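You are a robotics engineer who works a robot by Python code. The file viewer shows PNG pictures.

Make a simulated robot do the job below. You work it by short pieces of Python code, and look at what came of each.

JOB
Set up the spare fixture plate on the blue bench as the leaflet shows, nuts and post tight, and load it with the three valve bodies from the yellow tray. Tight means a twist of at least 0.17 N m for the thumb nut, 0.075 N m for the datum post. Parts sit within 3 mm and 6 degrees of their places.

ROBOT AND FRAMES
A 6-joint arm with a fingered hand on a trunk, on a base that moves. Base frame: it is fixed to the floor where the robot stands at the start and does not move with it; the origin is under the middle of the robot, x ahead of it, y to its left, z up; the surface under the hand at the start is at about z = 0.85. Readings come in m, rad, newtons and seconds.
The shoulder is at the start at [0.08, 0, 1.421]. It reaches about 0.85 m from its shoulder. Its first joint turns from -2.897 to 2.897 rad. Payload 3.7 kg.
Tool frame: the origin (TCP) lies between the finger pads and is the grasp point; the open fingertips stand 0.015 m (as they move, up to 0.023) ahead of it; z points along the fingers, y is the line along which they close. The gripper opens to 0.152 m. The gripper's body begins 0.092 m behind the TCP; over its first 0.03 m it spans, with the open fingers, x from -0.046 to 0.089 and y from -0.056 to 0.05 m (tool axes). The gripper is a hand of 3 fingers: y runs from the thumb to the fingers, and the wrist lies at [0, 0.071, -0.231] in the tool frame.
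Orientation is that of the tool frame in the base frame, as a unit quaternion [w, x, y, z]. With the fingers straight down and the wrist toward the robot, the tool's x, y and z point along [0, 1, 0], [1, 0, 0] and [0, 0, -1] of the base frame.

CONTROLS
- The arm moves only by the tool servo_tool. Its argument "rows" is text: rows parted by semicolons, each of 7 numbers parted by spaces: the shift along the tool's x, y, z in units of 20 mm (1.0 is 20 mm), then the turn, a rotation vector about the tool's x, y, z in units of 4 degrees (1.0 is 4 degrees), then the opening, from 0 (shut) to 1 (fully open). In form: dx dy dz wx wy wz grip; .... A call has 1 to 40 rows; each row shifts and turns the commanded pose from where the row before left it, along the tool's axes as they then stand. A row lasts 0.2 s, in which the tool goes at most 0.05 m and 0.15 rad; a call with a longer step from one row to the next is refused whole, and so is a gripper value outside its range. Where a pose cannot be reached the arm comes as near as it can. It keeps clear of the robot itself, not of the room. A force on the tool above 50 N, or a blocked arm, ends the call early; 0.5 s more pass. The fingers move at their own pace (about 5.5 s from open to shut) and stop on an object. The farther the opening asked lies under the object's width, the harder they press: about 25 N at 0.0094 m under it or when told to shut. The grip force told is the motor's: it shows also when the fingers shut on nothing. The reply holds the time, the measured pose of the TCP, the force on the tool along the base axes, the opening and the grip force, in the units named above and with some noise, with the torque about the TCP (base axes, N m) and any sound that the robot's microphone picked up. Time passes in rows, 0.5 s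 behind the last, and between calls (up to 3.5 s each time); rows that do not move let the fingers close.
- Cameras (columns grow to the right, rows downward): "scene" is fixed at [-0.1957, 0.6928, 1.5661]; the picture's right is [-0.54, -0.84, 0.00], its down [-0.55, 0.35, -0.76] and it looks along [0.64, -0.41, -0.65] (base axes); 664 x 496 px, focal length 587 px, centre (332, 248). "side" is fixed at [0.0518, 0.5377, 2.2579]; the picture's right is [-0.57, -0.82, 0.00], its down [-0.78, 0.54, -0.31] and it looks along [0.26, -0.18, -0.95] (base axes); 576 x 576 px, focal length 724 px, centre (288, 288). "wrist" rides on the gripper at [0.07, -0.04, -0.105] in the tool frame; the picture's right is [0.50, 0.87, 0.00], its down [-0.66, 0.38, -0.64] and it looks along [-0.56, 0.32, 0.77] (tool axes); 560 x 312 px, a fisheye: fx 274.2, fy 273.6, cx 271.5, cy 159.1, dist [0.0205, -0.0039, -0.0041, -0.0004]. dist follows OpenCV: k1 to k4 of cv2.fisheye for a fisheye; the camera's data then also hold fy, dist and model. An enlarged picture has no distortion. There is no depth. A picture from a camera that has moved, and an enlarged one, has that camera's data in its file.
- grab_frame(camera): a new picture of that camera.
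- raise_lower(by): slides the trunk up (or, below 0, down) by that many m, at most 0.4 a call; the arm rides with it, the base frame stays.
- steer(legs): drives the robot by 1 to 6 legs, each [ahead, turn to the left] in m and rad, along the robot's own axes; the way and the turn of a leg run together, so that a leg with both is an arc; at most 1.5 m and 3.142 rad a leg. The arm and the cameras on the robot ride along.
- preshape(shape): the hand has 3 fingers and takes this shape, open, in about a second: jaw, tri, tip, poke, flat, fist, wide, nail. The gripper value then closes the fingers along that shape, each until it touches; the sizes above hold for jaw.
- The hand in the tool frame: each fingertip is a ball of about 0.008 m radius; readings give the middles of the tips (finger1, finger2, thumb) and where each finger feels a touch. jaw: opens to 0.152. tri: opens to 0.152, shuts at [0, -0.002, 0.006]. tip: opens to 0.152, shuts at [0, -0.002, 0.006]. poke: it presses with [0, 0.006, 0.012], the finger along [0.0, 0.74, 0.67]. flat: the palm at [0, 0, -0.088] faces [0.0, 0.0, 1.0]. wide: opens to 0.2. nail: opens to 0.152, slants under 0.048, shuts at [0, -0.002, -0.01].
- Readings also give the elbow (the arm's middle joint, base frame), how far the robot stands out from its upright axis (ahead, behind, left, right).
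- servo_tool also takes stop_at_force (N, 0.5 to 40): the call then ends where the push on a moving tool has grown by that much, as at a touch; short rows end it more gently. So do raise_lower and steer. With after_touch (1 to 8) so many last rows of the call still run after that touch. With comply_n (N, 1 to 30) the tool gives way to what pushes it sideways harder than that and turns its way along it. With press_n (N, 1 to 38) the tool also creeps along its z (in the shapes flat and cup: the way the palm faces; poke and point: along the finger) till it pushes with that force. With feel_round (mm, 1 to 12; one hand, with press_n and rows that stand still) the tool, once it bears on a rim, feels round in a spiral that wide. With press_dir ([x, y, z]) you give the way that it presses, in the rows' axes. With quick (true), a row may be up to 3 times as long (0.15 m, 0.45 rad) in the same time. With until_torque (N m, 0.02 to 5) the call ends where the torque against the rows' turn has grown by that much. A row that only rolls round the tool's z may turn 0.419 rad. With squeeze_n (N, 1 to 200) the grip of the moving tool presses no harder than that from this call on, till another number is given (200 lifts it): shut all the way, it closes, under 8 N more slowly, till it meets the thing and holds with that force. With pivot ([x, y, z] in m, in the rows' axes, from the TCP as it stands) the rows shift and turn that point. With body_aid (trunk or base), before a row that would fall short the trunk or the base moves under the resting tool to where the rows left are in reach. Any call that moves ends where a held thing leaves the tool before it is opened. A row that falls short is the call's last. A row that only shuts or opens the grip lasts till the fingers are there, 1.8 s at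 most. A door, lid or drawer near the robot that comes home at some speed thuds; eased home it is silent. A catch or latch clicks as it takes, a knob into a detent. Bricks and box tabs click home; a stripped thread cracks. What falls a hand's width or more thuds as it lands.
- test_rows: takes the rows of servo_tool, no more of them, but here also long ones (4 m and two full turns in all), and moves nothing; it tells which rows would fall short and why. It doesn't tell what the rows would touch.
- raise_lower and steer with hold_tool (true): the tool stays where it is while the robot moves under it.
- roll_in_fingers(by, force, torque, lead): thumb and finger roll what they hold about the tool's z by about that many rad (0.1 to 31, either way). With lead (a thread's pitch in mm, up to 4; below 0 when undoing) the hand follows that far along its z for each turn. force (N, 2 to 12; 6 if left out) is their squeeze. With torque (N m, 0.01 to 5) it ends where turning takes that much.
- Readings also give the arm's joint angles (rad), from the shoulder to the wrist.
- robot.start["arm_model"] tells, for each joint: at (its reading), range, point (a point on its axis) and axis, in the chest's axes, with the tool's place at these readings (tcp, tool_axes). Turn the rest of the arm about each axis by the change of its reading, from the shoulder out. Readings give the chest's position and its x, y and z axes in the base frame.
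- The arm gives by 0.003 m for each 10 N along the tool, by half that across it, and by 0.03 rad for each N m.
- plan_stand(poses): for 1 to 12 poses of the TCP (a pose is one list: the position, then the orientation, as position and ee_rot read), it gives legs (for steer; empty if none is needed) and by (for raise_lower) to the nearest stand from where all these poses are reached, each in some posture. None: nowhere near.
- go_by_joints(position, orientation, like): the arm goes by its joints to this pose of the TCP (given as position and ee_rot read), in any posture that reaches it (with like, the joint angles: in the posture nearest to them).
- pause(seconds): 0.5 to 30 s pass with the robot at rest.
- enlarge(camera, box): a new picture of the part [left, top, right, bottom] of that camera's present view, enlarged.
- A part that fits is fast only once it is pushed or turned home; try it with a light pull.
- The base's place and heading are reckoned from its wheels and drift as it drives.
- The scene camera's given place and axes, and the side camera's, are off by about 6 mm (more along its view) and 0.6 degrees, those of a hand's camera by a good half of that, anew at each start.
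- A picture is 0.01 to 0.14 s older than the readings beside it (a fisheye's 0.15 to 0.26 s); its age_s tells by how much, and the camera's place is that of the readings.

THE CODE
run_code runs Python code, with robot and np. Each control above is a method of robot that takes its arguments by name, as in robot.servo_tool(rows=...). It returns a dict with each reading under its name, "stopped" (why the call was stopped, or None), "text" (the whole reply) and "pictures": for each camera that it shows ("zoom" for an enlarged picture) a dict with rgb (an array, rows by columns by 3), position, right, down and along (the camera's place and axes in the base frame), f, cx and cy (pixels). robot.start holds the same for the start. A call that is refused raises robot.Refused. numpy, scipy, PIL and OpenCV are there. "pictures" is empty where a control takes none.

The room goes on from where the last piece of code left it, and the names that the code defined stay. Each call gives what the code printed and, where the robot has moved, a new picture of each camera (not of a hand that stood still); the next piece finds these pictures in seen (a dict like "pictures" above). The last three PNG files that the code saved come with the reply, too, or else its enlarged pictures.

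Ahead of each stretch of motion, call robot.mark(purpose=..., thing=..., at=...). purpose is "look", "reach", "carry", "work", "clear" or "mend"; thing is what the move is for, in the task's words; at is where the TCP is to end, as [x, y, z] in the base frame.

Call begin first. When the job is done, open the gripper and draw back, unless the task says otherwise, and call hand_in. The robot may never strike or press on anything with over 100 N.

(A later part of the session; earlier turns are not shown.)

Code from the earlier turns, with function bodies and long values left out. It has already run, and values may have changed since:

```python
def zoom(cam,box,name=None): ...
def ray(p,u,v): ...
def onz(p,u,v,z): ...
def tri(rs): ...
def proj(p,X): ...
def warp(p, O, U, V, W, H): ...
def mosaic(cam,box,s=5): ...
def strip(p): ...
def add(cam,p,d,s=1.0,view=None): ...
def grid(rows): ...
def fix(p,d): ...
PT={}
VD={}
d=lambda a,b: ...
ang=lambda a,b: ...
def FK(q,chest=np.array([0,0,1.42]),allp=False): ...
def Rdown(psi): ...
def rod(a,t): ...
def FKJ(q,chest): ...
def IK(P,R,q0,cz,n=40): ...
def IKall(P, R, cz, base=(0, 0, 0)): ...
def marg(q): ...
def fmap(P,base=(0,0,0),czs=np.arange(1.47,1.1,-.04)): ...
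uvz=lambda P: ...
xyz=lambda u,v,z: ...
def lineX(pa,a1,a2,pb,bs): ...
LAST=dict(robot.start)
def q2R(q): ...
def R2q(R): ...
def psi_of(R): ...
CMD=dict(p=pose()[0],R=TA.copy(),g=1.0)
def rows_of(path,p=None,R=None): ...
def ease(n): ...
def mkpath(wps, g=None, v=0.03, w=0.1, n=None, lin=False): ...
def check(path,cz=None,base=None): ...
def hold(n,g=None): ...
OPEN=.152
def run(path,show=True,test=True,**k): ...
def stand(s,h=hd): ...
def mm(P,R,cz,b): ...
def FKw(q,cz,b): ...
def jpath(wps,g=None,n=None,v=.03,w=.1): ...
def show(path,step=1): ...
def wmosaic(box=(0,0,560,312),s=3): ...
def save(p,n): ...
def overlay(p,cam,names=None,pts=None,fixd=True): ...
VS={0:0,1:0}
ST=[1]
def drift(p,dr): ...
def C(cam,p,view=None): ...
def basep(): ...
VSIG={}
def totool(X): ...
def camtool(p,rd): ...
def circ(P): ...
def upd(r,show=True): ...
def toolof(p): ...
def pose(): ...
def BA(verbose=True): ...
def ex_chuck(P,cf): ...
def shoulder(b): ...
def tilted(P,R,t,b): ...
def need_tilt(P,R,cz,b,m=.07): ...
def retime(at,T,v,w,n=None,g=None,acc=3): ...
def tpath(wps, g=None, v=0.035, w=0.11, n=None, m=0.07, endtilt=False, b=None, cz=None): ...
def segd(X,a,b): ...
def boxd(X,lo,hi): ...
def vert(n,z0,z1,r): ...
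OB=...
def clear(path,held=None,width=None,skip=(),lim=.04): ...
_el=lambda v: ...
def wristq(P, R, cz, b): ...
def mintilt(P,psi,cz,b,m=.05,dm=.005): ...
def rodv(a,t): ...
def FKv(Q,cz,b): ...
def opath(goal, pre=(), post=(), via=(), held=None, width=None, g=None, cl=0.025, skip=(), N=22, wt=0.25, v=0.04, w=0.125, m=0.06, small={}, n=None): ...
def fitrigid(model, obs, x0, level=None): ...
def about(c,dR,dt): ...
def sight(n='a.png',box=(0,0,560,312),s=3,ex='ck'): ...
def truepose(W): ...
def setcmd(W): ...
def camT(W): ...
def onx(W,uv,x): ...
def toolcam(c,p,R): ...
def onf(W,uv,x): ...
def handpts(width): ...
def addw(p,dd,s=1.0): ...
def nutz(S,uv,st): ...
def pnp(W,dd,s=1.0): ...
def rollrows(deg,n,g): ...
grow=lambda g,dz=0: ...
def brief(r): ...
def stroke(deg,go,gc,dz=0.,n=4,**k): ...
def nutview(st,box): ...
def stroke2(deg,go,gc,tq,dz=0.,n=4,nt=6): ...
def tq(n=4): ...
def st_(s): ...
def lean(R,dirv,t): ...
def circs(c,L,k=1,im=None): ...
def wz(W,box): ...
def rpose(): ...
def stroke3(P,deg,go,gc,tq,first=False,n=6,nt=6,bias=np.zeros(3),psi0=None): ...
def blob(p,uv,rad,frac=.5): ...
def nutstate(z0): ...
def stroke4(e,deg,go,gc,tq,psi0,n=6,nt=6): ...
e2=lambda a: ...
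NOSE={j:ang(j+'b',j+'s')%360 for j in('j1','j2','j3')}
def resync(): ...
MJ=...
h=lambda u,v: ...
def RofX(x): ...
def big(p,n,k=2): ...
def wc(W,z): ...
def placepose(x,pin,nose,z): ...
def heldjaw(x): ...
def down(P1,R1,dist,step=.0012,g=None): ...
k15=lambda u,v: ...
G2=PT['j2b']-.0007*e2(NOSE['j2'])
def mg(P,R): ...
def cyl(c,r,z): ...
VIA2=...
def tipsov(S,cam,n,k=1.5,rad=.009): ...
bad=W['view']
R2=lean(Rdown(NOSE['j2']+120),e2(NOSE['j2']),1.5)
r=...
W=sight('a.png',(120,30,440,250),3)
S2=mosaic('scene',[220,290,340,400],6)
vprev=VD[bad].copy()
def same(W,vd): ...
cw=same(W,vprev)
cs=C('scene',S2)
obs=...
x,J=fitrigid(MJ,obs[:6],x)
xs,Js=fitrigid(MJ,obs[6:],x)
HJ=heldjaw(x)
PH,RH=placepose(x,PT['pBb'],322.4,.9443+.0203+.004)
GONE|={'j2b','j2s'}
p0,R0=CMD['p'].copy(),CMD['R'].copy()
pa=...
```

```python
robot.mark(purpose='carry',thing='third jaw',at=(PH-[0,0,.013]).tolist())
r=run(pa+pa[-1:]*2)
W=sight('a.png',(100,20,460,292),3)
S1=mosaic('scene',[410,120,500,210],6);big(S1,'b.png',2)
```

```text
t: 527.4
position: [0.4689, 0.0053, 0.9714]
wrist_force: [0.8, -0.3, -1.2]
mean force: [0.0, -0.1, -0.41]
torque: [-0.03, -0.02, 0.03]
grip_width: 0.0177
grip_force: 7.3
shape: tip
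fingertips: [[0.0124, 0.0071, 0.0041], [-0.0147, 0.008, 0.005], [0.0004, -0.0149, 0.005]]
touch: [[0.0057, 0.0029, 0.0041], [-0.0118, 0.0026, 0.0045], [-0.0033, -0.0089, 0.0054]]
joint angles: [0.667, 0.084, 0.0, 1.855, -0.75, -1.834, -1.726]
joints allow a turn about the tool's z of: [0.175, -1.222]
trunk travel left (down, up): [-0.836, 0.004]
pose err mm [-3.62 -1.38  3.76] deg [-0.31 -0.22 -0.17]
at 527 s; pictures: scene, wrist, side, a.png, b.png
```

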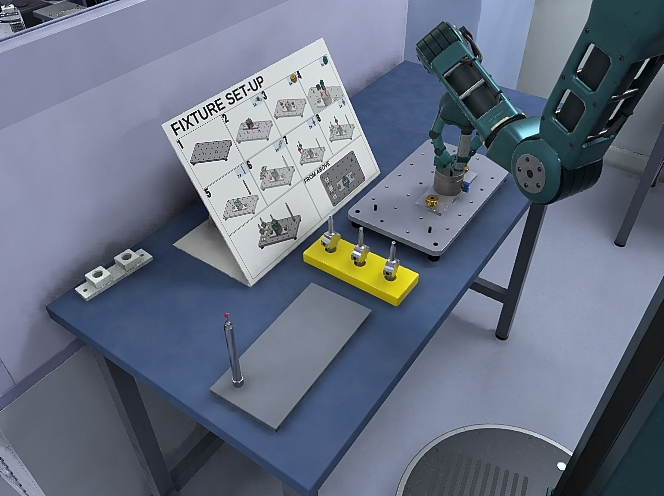

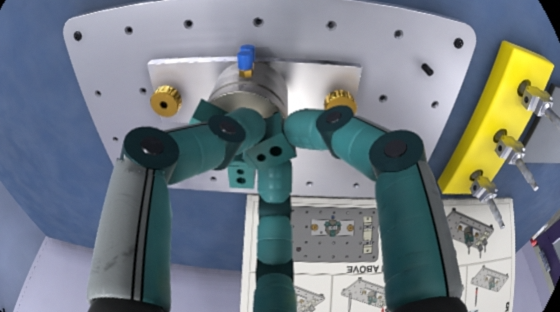

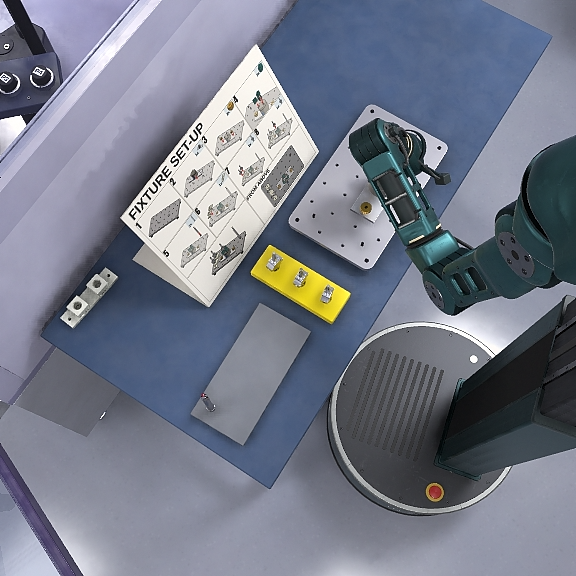

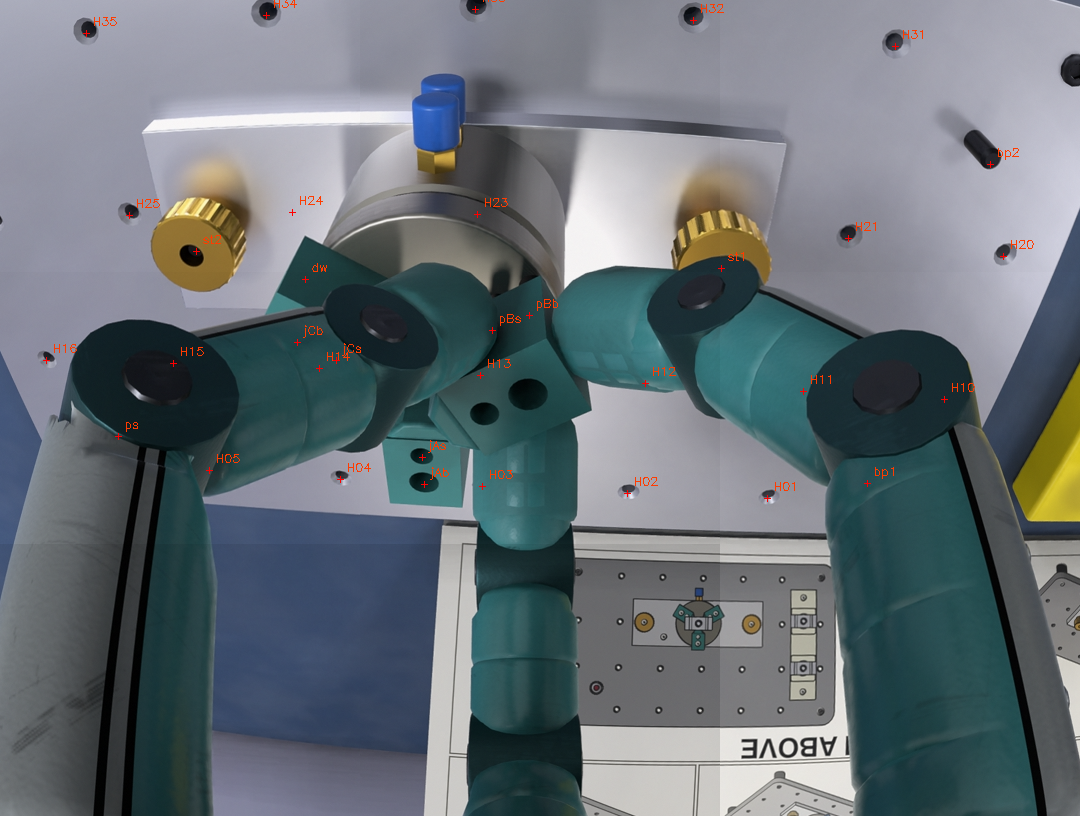

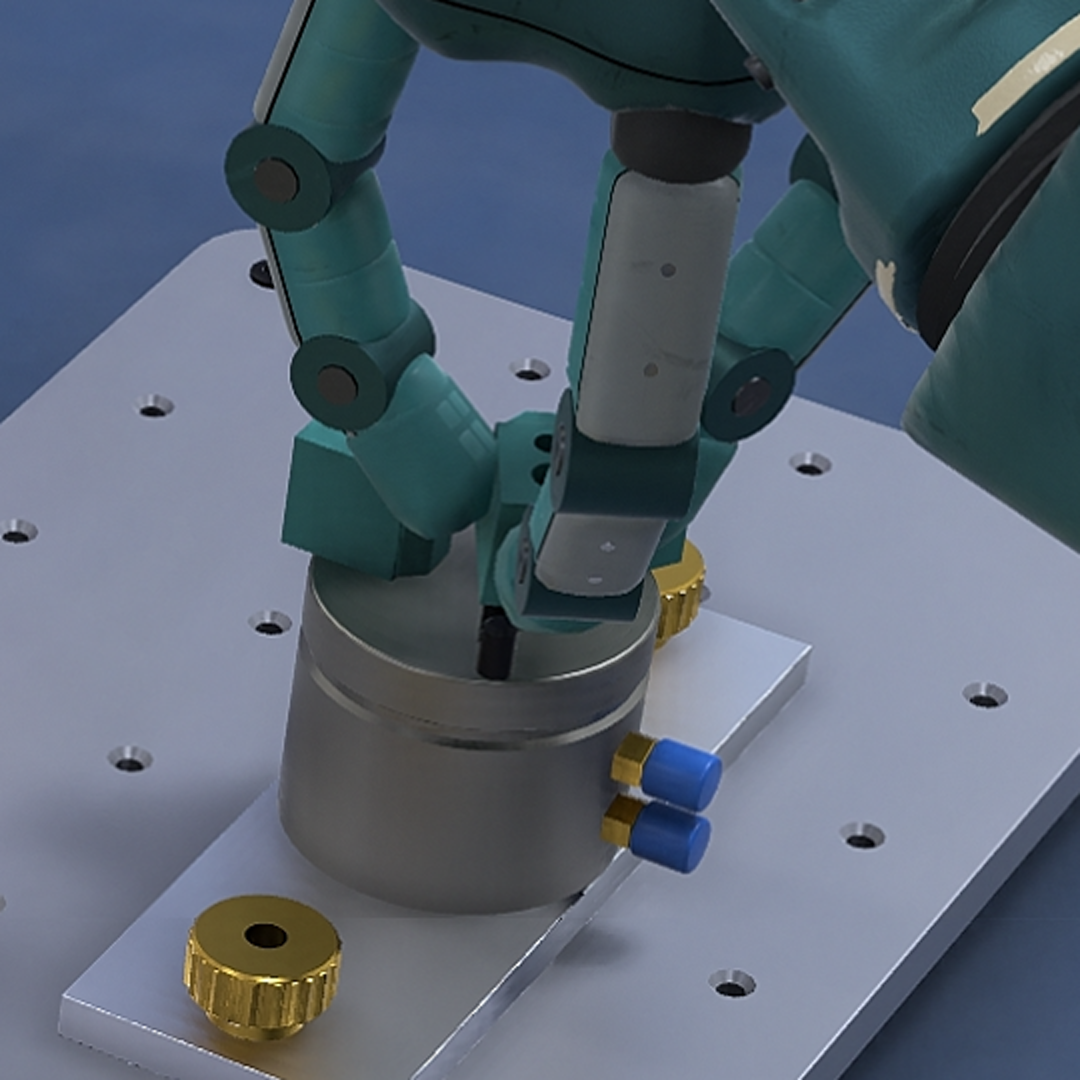

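```python
cw=pnp(W,{'H35':(86,31),'H34':(266,13),'H32':(694,17),'H31':(895,43),'H25':(129,213),'H21':(849,236),'H20':(1004,254),'H16':(47,359),'H04':(340,477),'H02':(628,492),'H01':(769,496),'jAb':(424,482),'jAs':(422,456)},3)
cs=C('scene',S1)
obs=[(cw,n,uv) for n,uv in dict(b=(528,394),s=(484,413),br=(545,340),bl=(592,409),fl=(489,453),br0=(538,275)).items()]+[(cs,n,h(*uv)) for n,uv in dict(b=(551,474),s=(548.5,443),bl=(498,502),bl0=(481,605)).items()]
x,J=fitrigid(MJ,obs,np.r_[PT['pBb']+[0,0,.026],0,0,np.radians(322)])
print((J['b0']-PT['pBb'])*1000,(J['s0']-PT['pBs'])*1000,CMD['R'].T@(x[:3]-CMD['p']))
x2,J2=fitrigid(MJ,obs[:6],x);print((J2['b0']-PT['pBb'])*1000,(J2['s0']-PT['pBs'])*1000)
```

```text
pnp max res 0.7 vd [ 0.0001  0.0004  0.0003 -0.0011 -0.0005  0.0008] tool [0.4694 0.0034 0.971 ] psi 82.90 z [ 0.0674 -0.0266 -0.9974]
fit res [ 0.2  0.2  0.8  1.2 -0.1 -0.8 -0.2  0.2 -2.5  2.8  1.  -1.8 -0.3  1.2
 -0.7  0.5  1.4  0.8  0.1  1.3] tilt [-2.59 -4.62] yaw 322.96
[-2.9245 -1.8769  8.7243] [-2.9224 -1.831   9.522 ] [-0.0009  0.0014 -0.0022]
fit res [ 0.4 -0.2  1.9  0.4 -0.5  0.1 -1.2 -0.8 -1.3  1.   0.7 -0.6] tilt [-2.78 -4.26] yaw 323.17
[-1.4755 -1.3109  6.6869] [-1.4526 -1.2407  7.4612]
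at 527 s; pictures: none, as the robot has not moved
```

```python
P1,R1=placepose(x,PT['pBb'],322.4,.9443+.0203+.0025)
pa=mkpath([(P1,R1)],n=3);r=run(pa+pa[-1:])
W=sight('a.png',(100,20,460,292),3)
S1=mosaic('scene',[410,120,500,210],6);big(S1,'b.png',2)
```

```text
t: 528.7
position: [0.4738, 0.0071, 0.9647]
wrist_force: [0.2, -0.3, 0.2]
torque: [-0.01, 0.02, -0.01]
grip_width: 0.0175
grip_force: 7.5
shape: tip
fingertips: [[0.0124, 0.0071, 0.0041], [-0.0134, 0.0079, 0.0056], [0.0001, -0.0153, 0.006]]
touch: [[0.0064, 0.0034, 0.0049], [-0.0109, 0.003, 0.0048], [-0.0025, -0.0099, 0.0057]]
joint angles: [0.695, 0.152, 0.0, 1.756, -0.712, -1.869, -1.766]
joints allow a turn about the tool's z of: [0.175, -1.222]
trunk travel left (down, up): [-0.836, 0.004]
pose err mm [ 0.66 -0.04 -0.45] deg [ 0.26 -0.08  0.36]
at 529 s; pictures: scene, wrist, side, a.png, b.png
```

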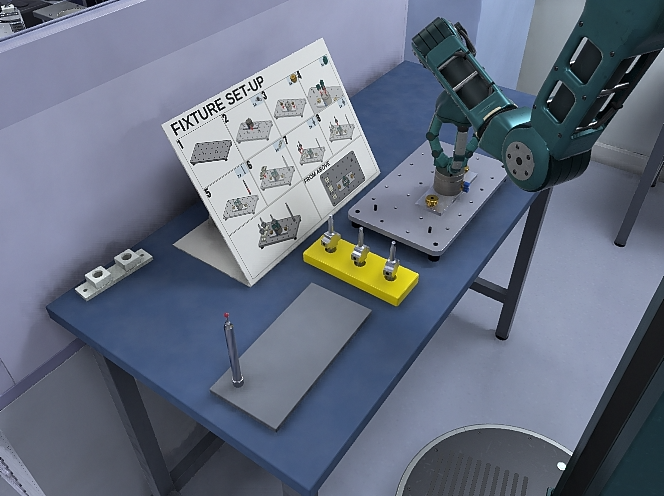

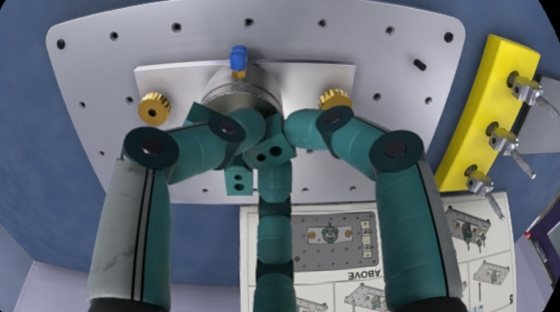

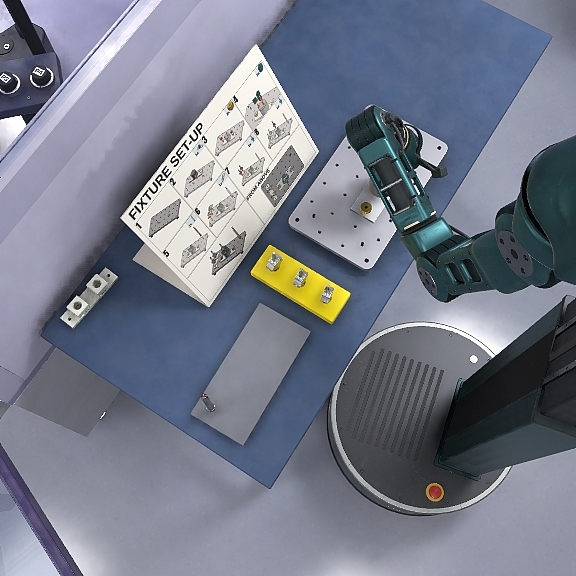

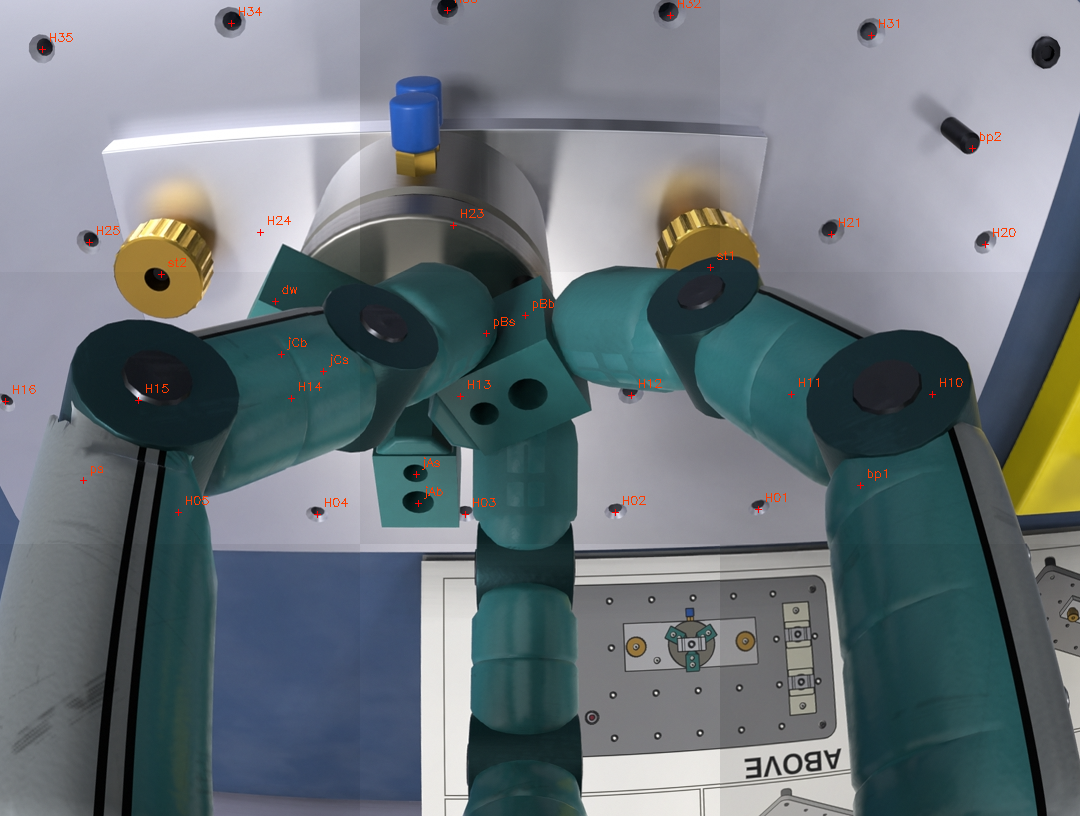

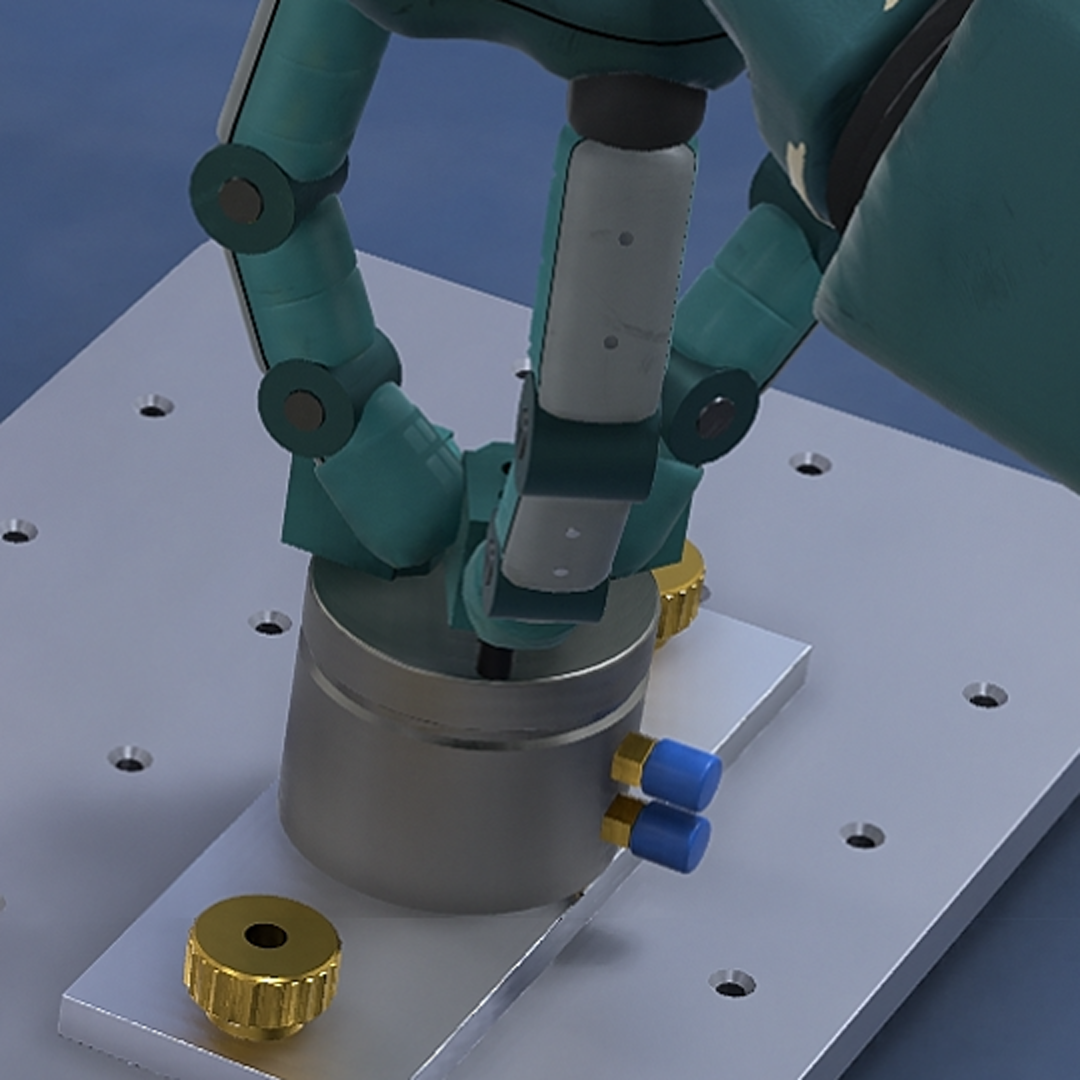

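```python
cw=pnp(W,{'H35':(42,48),'H34':(230,22),'H33':(446,10),'H32':(669,14),'H31':(871,32),'H25':(87,241),'H21':(830,231),'H20':(985,242),'H04':(317,513),'H02':(615,510),'H01':(759,507),'jAb':(418,502),'jAs':(415,473)},3)
cs=C('scene',S1)
obs=[(cw,n,uv) for n,uv in dict(b=(527.5,394),s=(484,413),br=(545,340),bl=(592,409),fl=(489,453),br0=(538,276)).items()]+[(cs,n,h(*uv)) for n,uv in dict(s=(516.5,467),bl=(469,522),bl0=(451,627),fl=(465,451)).items()]
x,J=fitrigid(MJ,obs,np.r_[PT['pBb']+[0,0,.024],0,0,np.radians(322)])
print((J['b0']-PT['pBb'])*1000,(J['s0']-PT['pBs'])*1000,CMD['R'].T@(x[:3]-CMD['p']))
```

```text
pnp max res 1.6 vd [ 0.0002  0.0002  0.     -0.0015 -0.0001  0.0014] tool [0.4746 0.0048 0.9647] psi 82.64 z [-0.0107  0.0245 -0.9996]
fit res [ 0.7 -0.2  0.5  1.   0.1 -1.7 -0.  -0.1 -2.8  2.9  0.9 -3.2 -1.   0.2
 -0.  -1.3 -0.1  1.3 -2.  -1. ] tilt [ 0.4  -0.54] yaw 322.59
[0.6877 0.2622 2.7344] [0.6882 0.2501 2.8173] [-0.0006  0.0012 -0.0026]
at 529 s; pictures: none, as the robot has not moved
```

```python
P1=CMD['p']+[-.0006,-.0002,-.0012];R1=CMD['R']
pa=down(P1,R1,.013)
r=run(pa,stop_at_force=4);upd(robot.pause(seconds=.5),False);brief(LAST)
W=sight('a.png',(100,20,460,292),3)
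S1=mosaic('scene',[410,120,500,210],6);big(S1,'b.png',2)
```

```text
t: 531.7
position: [0.4732, 0.0075, 0.9526]
wrist_force: [0.8, 0.5, 0.8]
torque: [-0.02, 0.0, 0.01]
grip_width: 0.0176
grip_force: 9.9
shape: tip
fingertips: [[0.0105, 0.0072, 0.0038], [-0.0134, 0.0079, 0.0056], [0.0004, -0.0148, 0.0047]]
touch: [[0.006, 0.0028, 0.0034], [-0.0116, 0.0029, 0.0049], [-0.0035, -0.0096, 0.0054]]
joint angles: [0.695, 0.143, 0.0, 1.723, -0.703, -1.836, -1.737]
joints allow a turn about the tool's z of: [0.175, -1.222]
trunk travel left (down, up): [-0.836, 0.004]
stopped in row 12: the force on the tool changed by as much as was asked; the commanded pose now lies on the row's line, as far along as the tool got
pose err mm [ 0.12 -1.27  1.76] deg [-0.05  0.06  0.  ]
STOPPED stopped in row 12: the force on the tool changed by as much as was asked; the commanded pose now lies on the row's line, as far along as the tool got
t 532.2 pos [0.4733, 0.0075, 0.9527] psi 82.9 F [-0.03, -0.01, 1.25] T [0.03, 0.0, -0.01] w 0.0175 7.2 None []
at 532 s; pictures: scene, wrist, side, a.png, b.png
```

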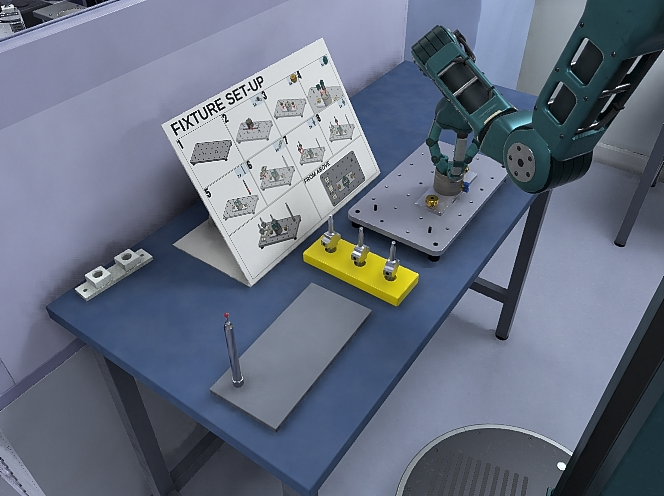

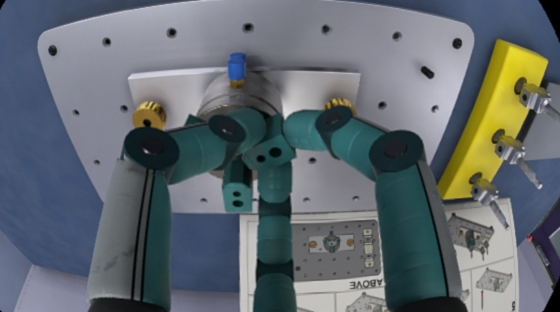

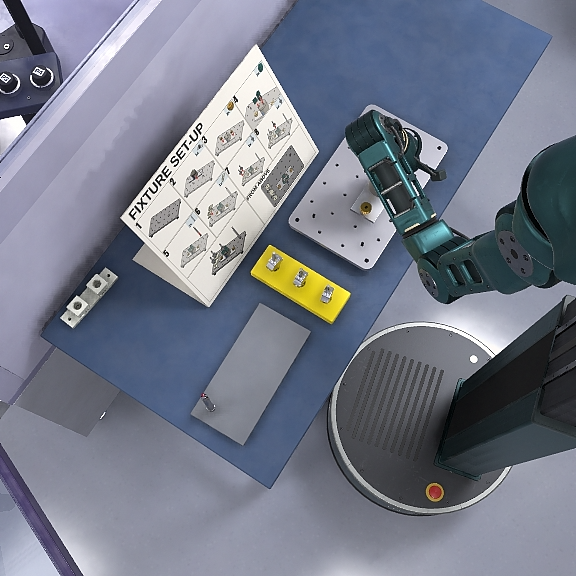

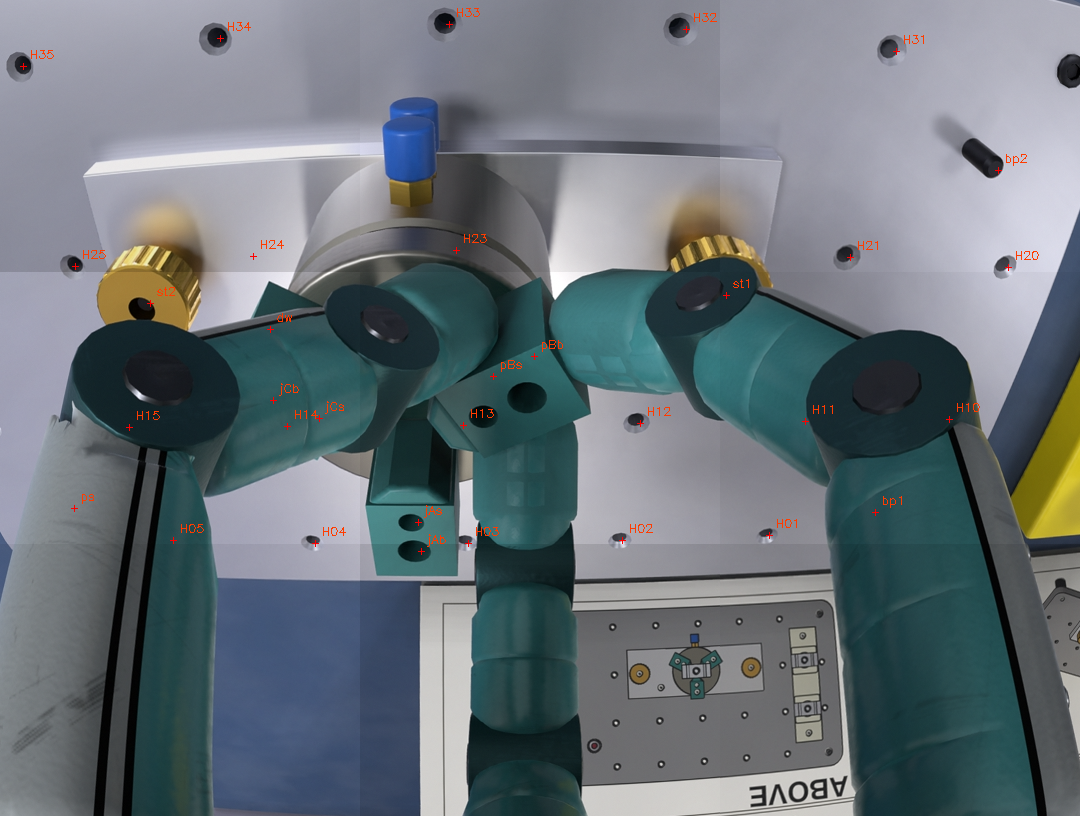

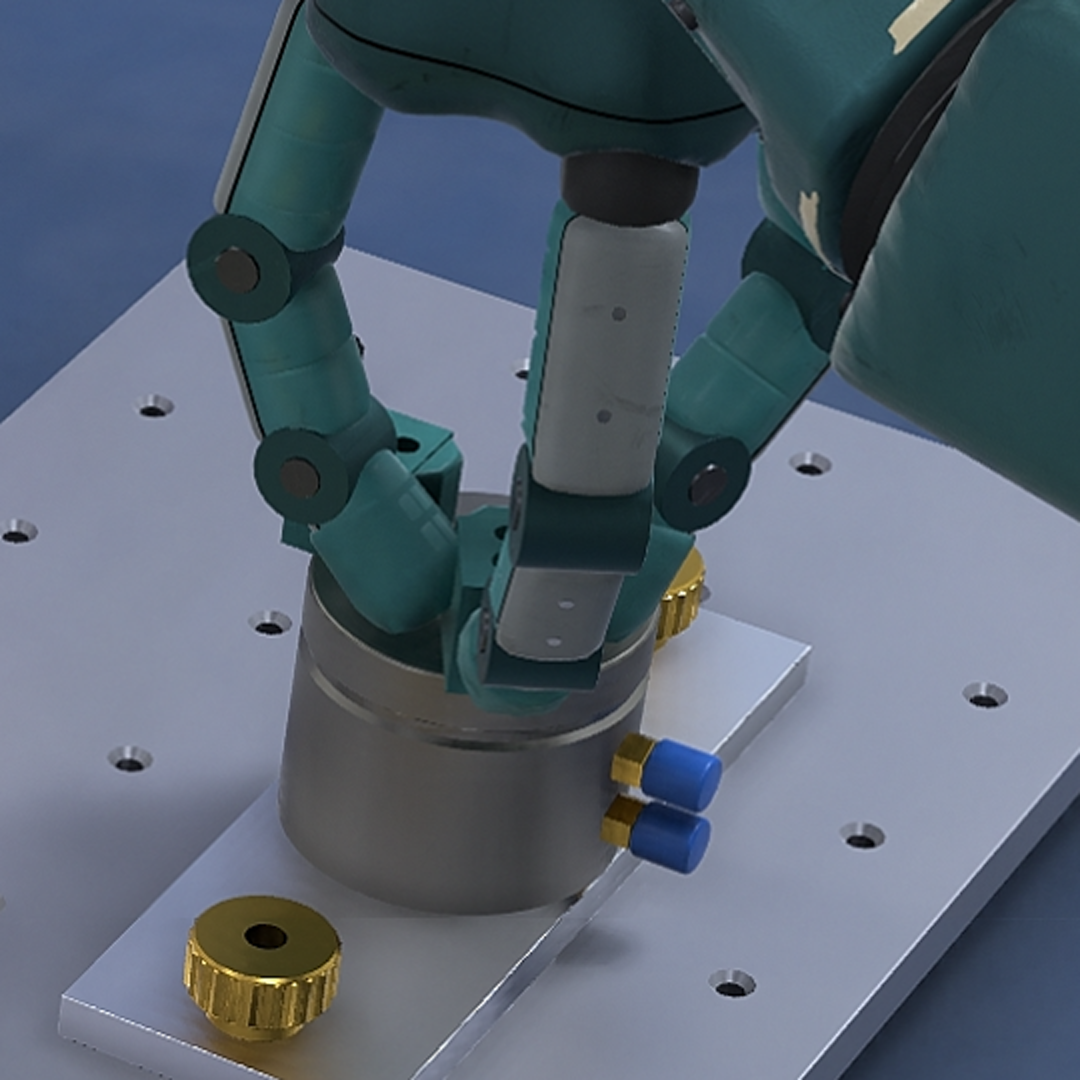

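```python
cw=pnp(W,{'H35':(20,67),'H34':(215,39),'H33':(444,25),'H32':(680,29),'H31':(891,50),'H25':(72,266),'H21':(848,257),'H20':(1005,267),'H04':(312,543),'H02':(619,540),'H01':(768,536),'H12':(636,423),'jAb':(414,551),'jAs':(411,522)},3)
print(onz(cw,527,397,.9554)-PT['pBb'],onz(cw,483,416,.9554)-PT['pBs'])
PT['jBb']=PT['pBb']+[0,0,.0111];PT['jBs']=PT['pBs']+[0,0,.0111];GONE|={'pBb','pBs'}
b=basep()
print('stud');fmap(np.r_[PT['ps'][:2],.957],b,np.arange(1.475,1.3,-.04))
print('stud hover');fmap(np.r_[PT['ps'][:2],.985],b,[1.475])
print('post');fmap(np.r_[PT['ball'][:2],.932],b,[1.475])
print('post over');fmap(np.r_[PT['ball'][:2],1.03],b,[1.475])
print(uvz(PT['ps']))
S2=mosaic('scene',[205,300,265,395],6);big(S2,'b.png',2)
S3=mosaic('scene',[195,140,310,260],6);big(S3,'a.png',2)
```

```text
pnp max res 1.6 vd [ 0.0013  0.0001 -0.      0.0002 -0.0003 -0.0001] tool [0.4739 0.0044 0.9524] psi 82.63 z [-0.0119  0.0235 -0.9997]
[ 0.0002 -0.0003  0.0111] [ 0.     -0.0005  0.0112]
stud
1.48 |357765443|         |      344|5676420.1|3
1.44 |346554322|11       |    11223|4566420.1|3
1.40 |245433210|0...     |  ...0112|3445320.0|2
1.35 |23432210.|.........|......001|2334310.0|2
1.31 |1332210..|.........|.......00|122321..0|1
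stud hover
1.48 |356654332|2        |    22234|4566420.1|3
post
1.48 |5677520.1|357665432|222      |   222334|5
post over
1.48 |2345310.0|24443210.|.........|......011|2
[ 0.5347 -0.3153  0.8923]
at 532 s; pictures: b.png, a.png
```

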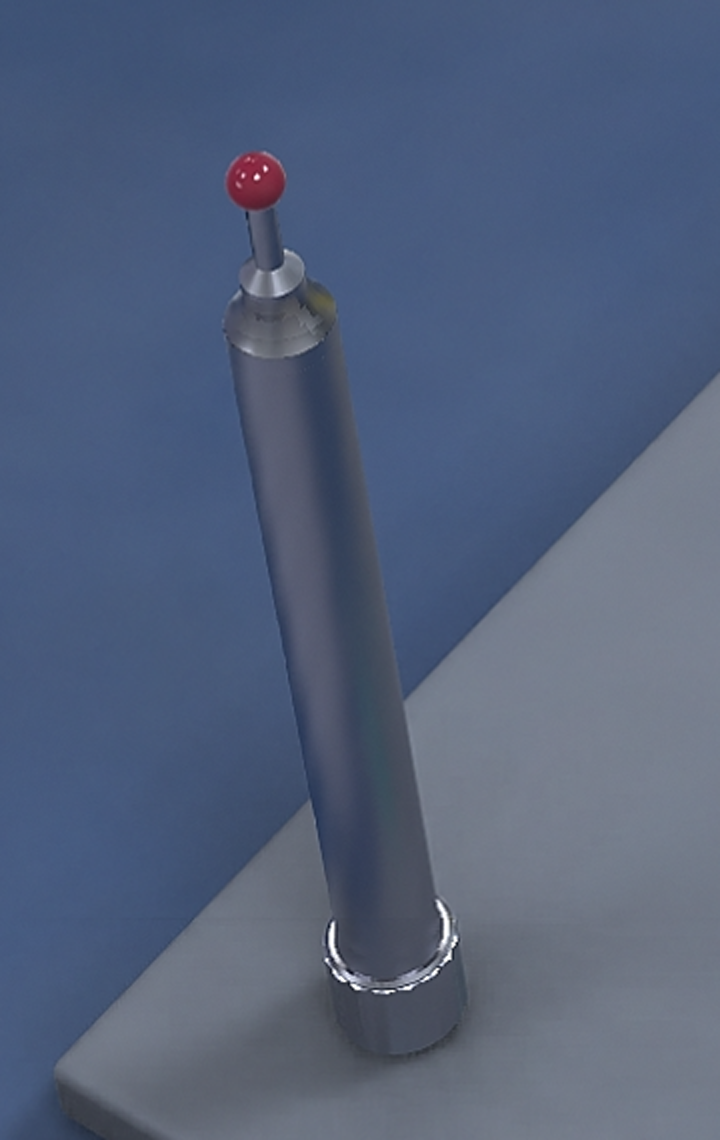

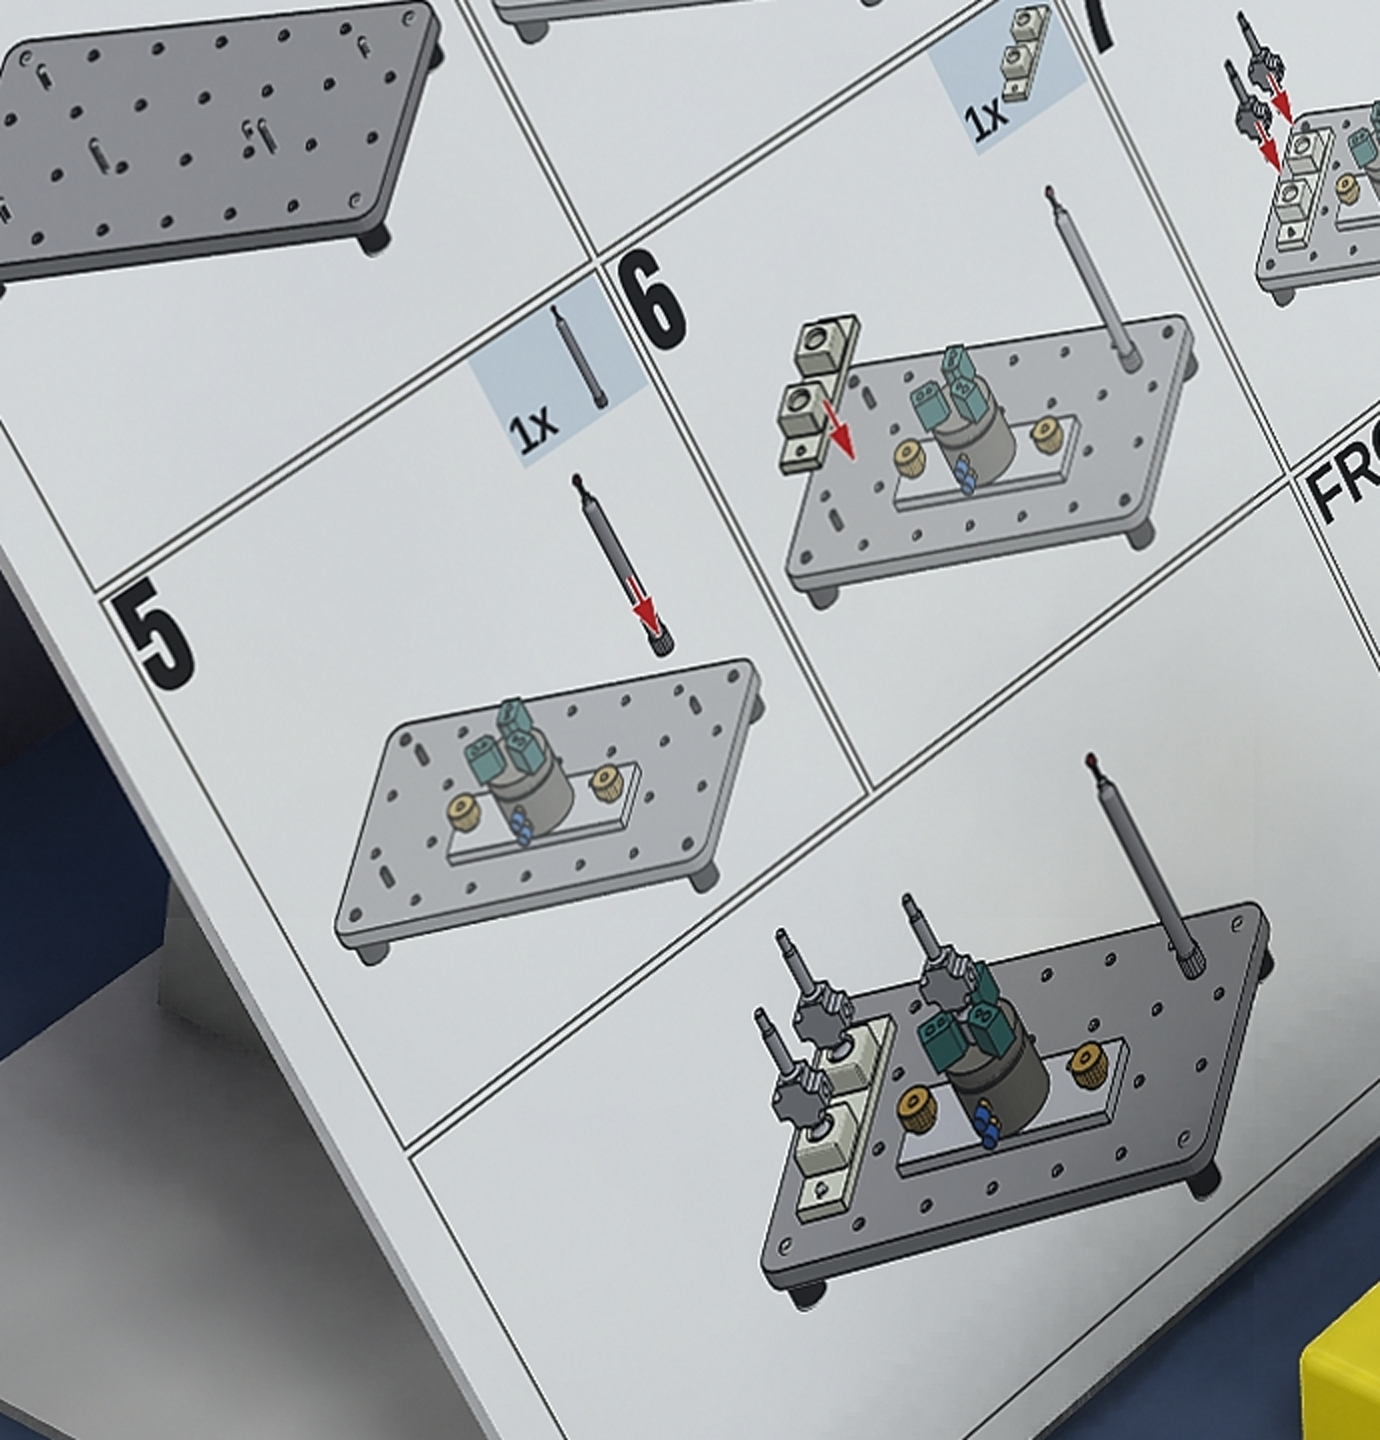

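```python
GP=np.r_[PT['ball'][:2],.860+.074];RP=Rdown(138)
p0,R0=CMD['p'].copy(),CMD['R'].copy();go=.027/OPEN
rel=[(p0+[0,0,z],R0,go) for z in(.0004,.0012,.003)]
keep=dict(CMD);CMD['p']=rel[-1][0];CMD['g']=go
pa=opath((GP-.075*e2(135)+[0,0,.024],Rdown(135)),pre=[(p0+[0,0,.035],R0)],post=[(GP-.03*e2(137)+[0,0,.013],RP),(GP+[0,0,.004],RP)],g=.044/OPEN,width=.044,m=.08)
CMD.update(keep)
pa=[(P,R,go if i<2 else g) for i,(P,R,g) in enumerate(pa)]
show(pa);clear(pa[1:],width=.044);print(len(pa))
print(robot.test_rows(rows=rows_of(rel+pa))['text'])
```

```text
[ 0.44  -0.176  0.963] psi 83 tilt 2 0.15
[ 0.44  -0.176  0.984] psi 83 tilt 2 0.09
[ 0.453 -0.155  0.994] psi 88 tilt 0 0.08
[ 0.47  -0.122  0.996] psi 95 tilt 0 0.08
[ 0.487 -0.088  0.995] psi 101 tilt 0 0.08
[ 0.503 -0.053  0.993] psi 107 tilt 0 0.09
[ 0.517 -0.017  0.991] psi 112 tilt 0 0.09
[0.53  0.02  0.991] psi 117 tilt 0 0.09
[0.54  0.057 0.991] psi 121 tilt 0 0.09
[0.547 0.095 0.991] psi 125 tilt 0 0.09
[0.55  0.133 0.986] psi 128 tilt 0 0.09
[0.549 0.171 0.979] psi 131 tilt 0 0.09
[0.544 0.209 0.972] psi 132 tilt 0 0.1
[0.537 0.246 0.966] psi 133 tilt 0 0.1
[0.529 0.283 0.961] psi 134 tilt 0 0.11
[0.518 0.32  0.955] psi 136 tilt 0 0.13
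[0.506 0.35  0.946] psi 138 tilt 0 0.18
[0.498 0.368 0.94 ] psi 138 tilt 0 0.21
[0.495 0.374 0.938] psi 138 tilt 0 0.22
clearance {'chuck': (0.012, 0, 24), 'valves': (0.024, 9, 24), 'post': (-0.001, 17, 36)}
19
every row is in reach
fingertips at the last pose, as now bent (base frame): [[0.301, 0.531, 0.933], [0.318, 0.552, 0.932], [0.325, 0.526, 0.933]]
at 532 s; pictures: scene, wrist, side
```

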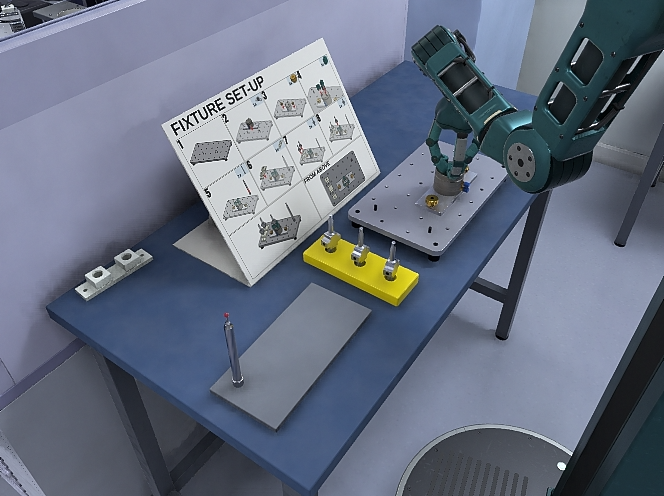

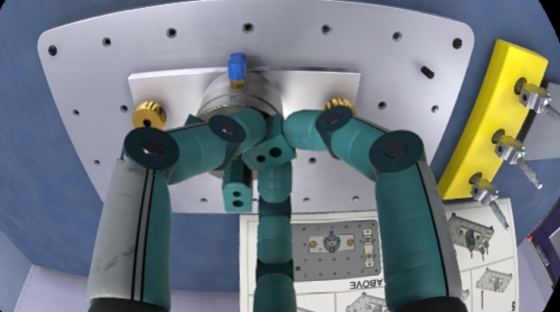

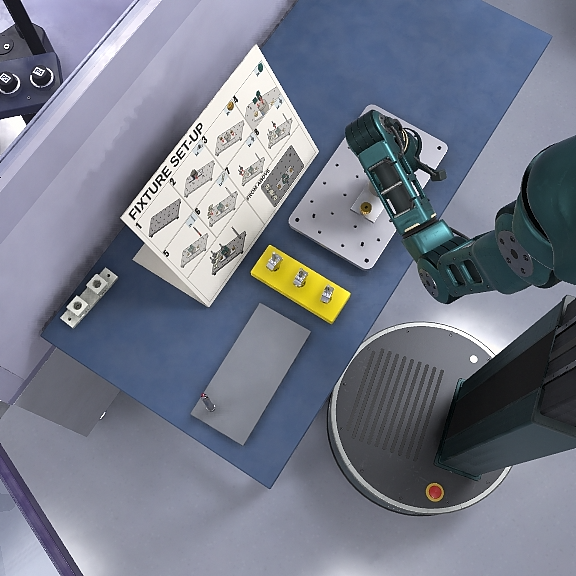

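```python
keep=dict(CMD);CMD['p']=rel[-1][0];CMD['g']=go
pa=opath((GP-.085*e2(134)+[0,0,.026],Rdown(135)),pre=[(p0+[0,0,.035],R0)],post=[(GP-.05*e2(137)+[0,0,.018],RP)],g=.044/OPEN,width=.044,m=.08)
CMD.update(keep)
pa=[(P,R,go if i<2 else g) for i,(P,R,g) in enumerate(pa)];clear(pa[1:],width=.044)
robot.mark(purpose='clear',thing='third jaw',at=(p0+[0,0,.03]).tolist())
r=run(rel+pa[:1],show=False);brief(r)
if not r['stopped']:
    robot.mark(purpose='reach',thing='datum post',at=GP.tolist())
    r=run(pa[1:]+pa[-1:]*1)
W=sight('a.png')
S2=mosaic('scene',[195,270,325,400],6);big(S2,'b.png',1.5)
S1=mosaic('side',[350,110,440,225],6);big(S1,'c.png',2)
```

```text
clearance {'chuck': (0.011, 0, 24), 'valves': (0.024, 9, 24), 'post': (0.027, 16, 13)}
pose err mm [-0.63 -1.96  0.34] deg [0.12 0.01 0.01]
t 534.1 pos [0.4737, 0.0063, 0.963] psi 82.9 F [-0.6, -0.6, -0.1] T [-0.02, -0.03, 0.0] w 0.0277 0.1 None []
t: 537.9
position: [0.3508, 0.5016, 0.9509]
wrist_force: [0.7, 0.2, -0.1]
torque: [0.02, 0.02, -0.01]
grip_width: 0.0457
grip_force: 0.1
shape: tip
fingertips: [[0.0259, 0.0143, 0.0062], [-0.0258, 0.0151, 0.0065], [-0.0007, -0.0297, 0.0051]]
joint angles: [-0.625, 0.565, 0.0, 1.049, -0.667, -1.857, -1.285]
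joints allow a turn about the tool's z of: [0.524, -1.571]
trunk travel left (down, up): [-0.836, 0.004]
pose err mm [ 0.04 -1.03 -0.98] deg [ 0.12 -0.18 -0.2 ]
at 538 s; pictures: scene, wrist, side, a.png, b.png, c.png
```

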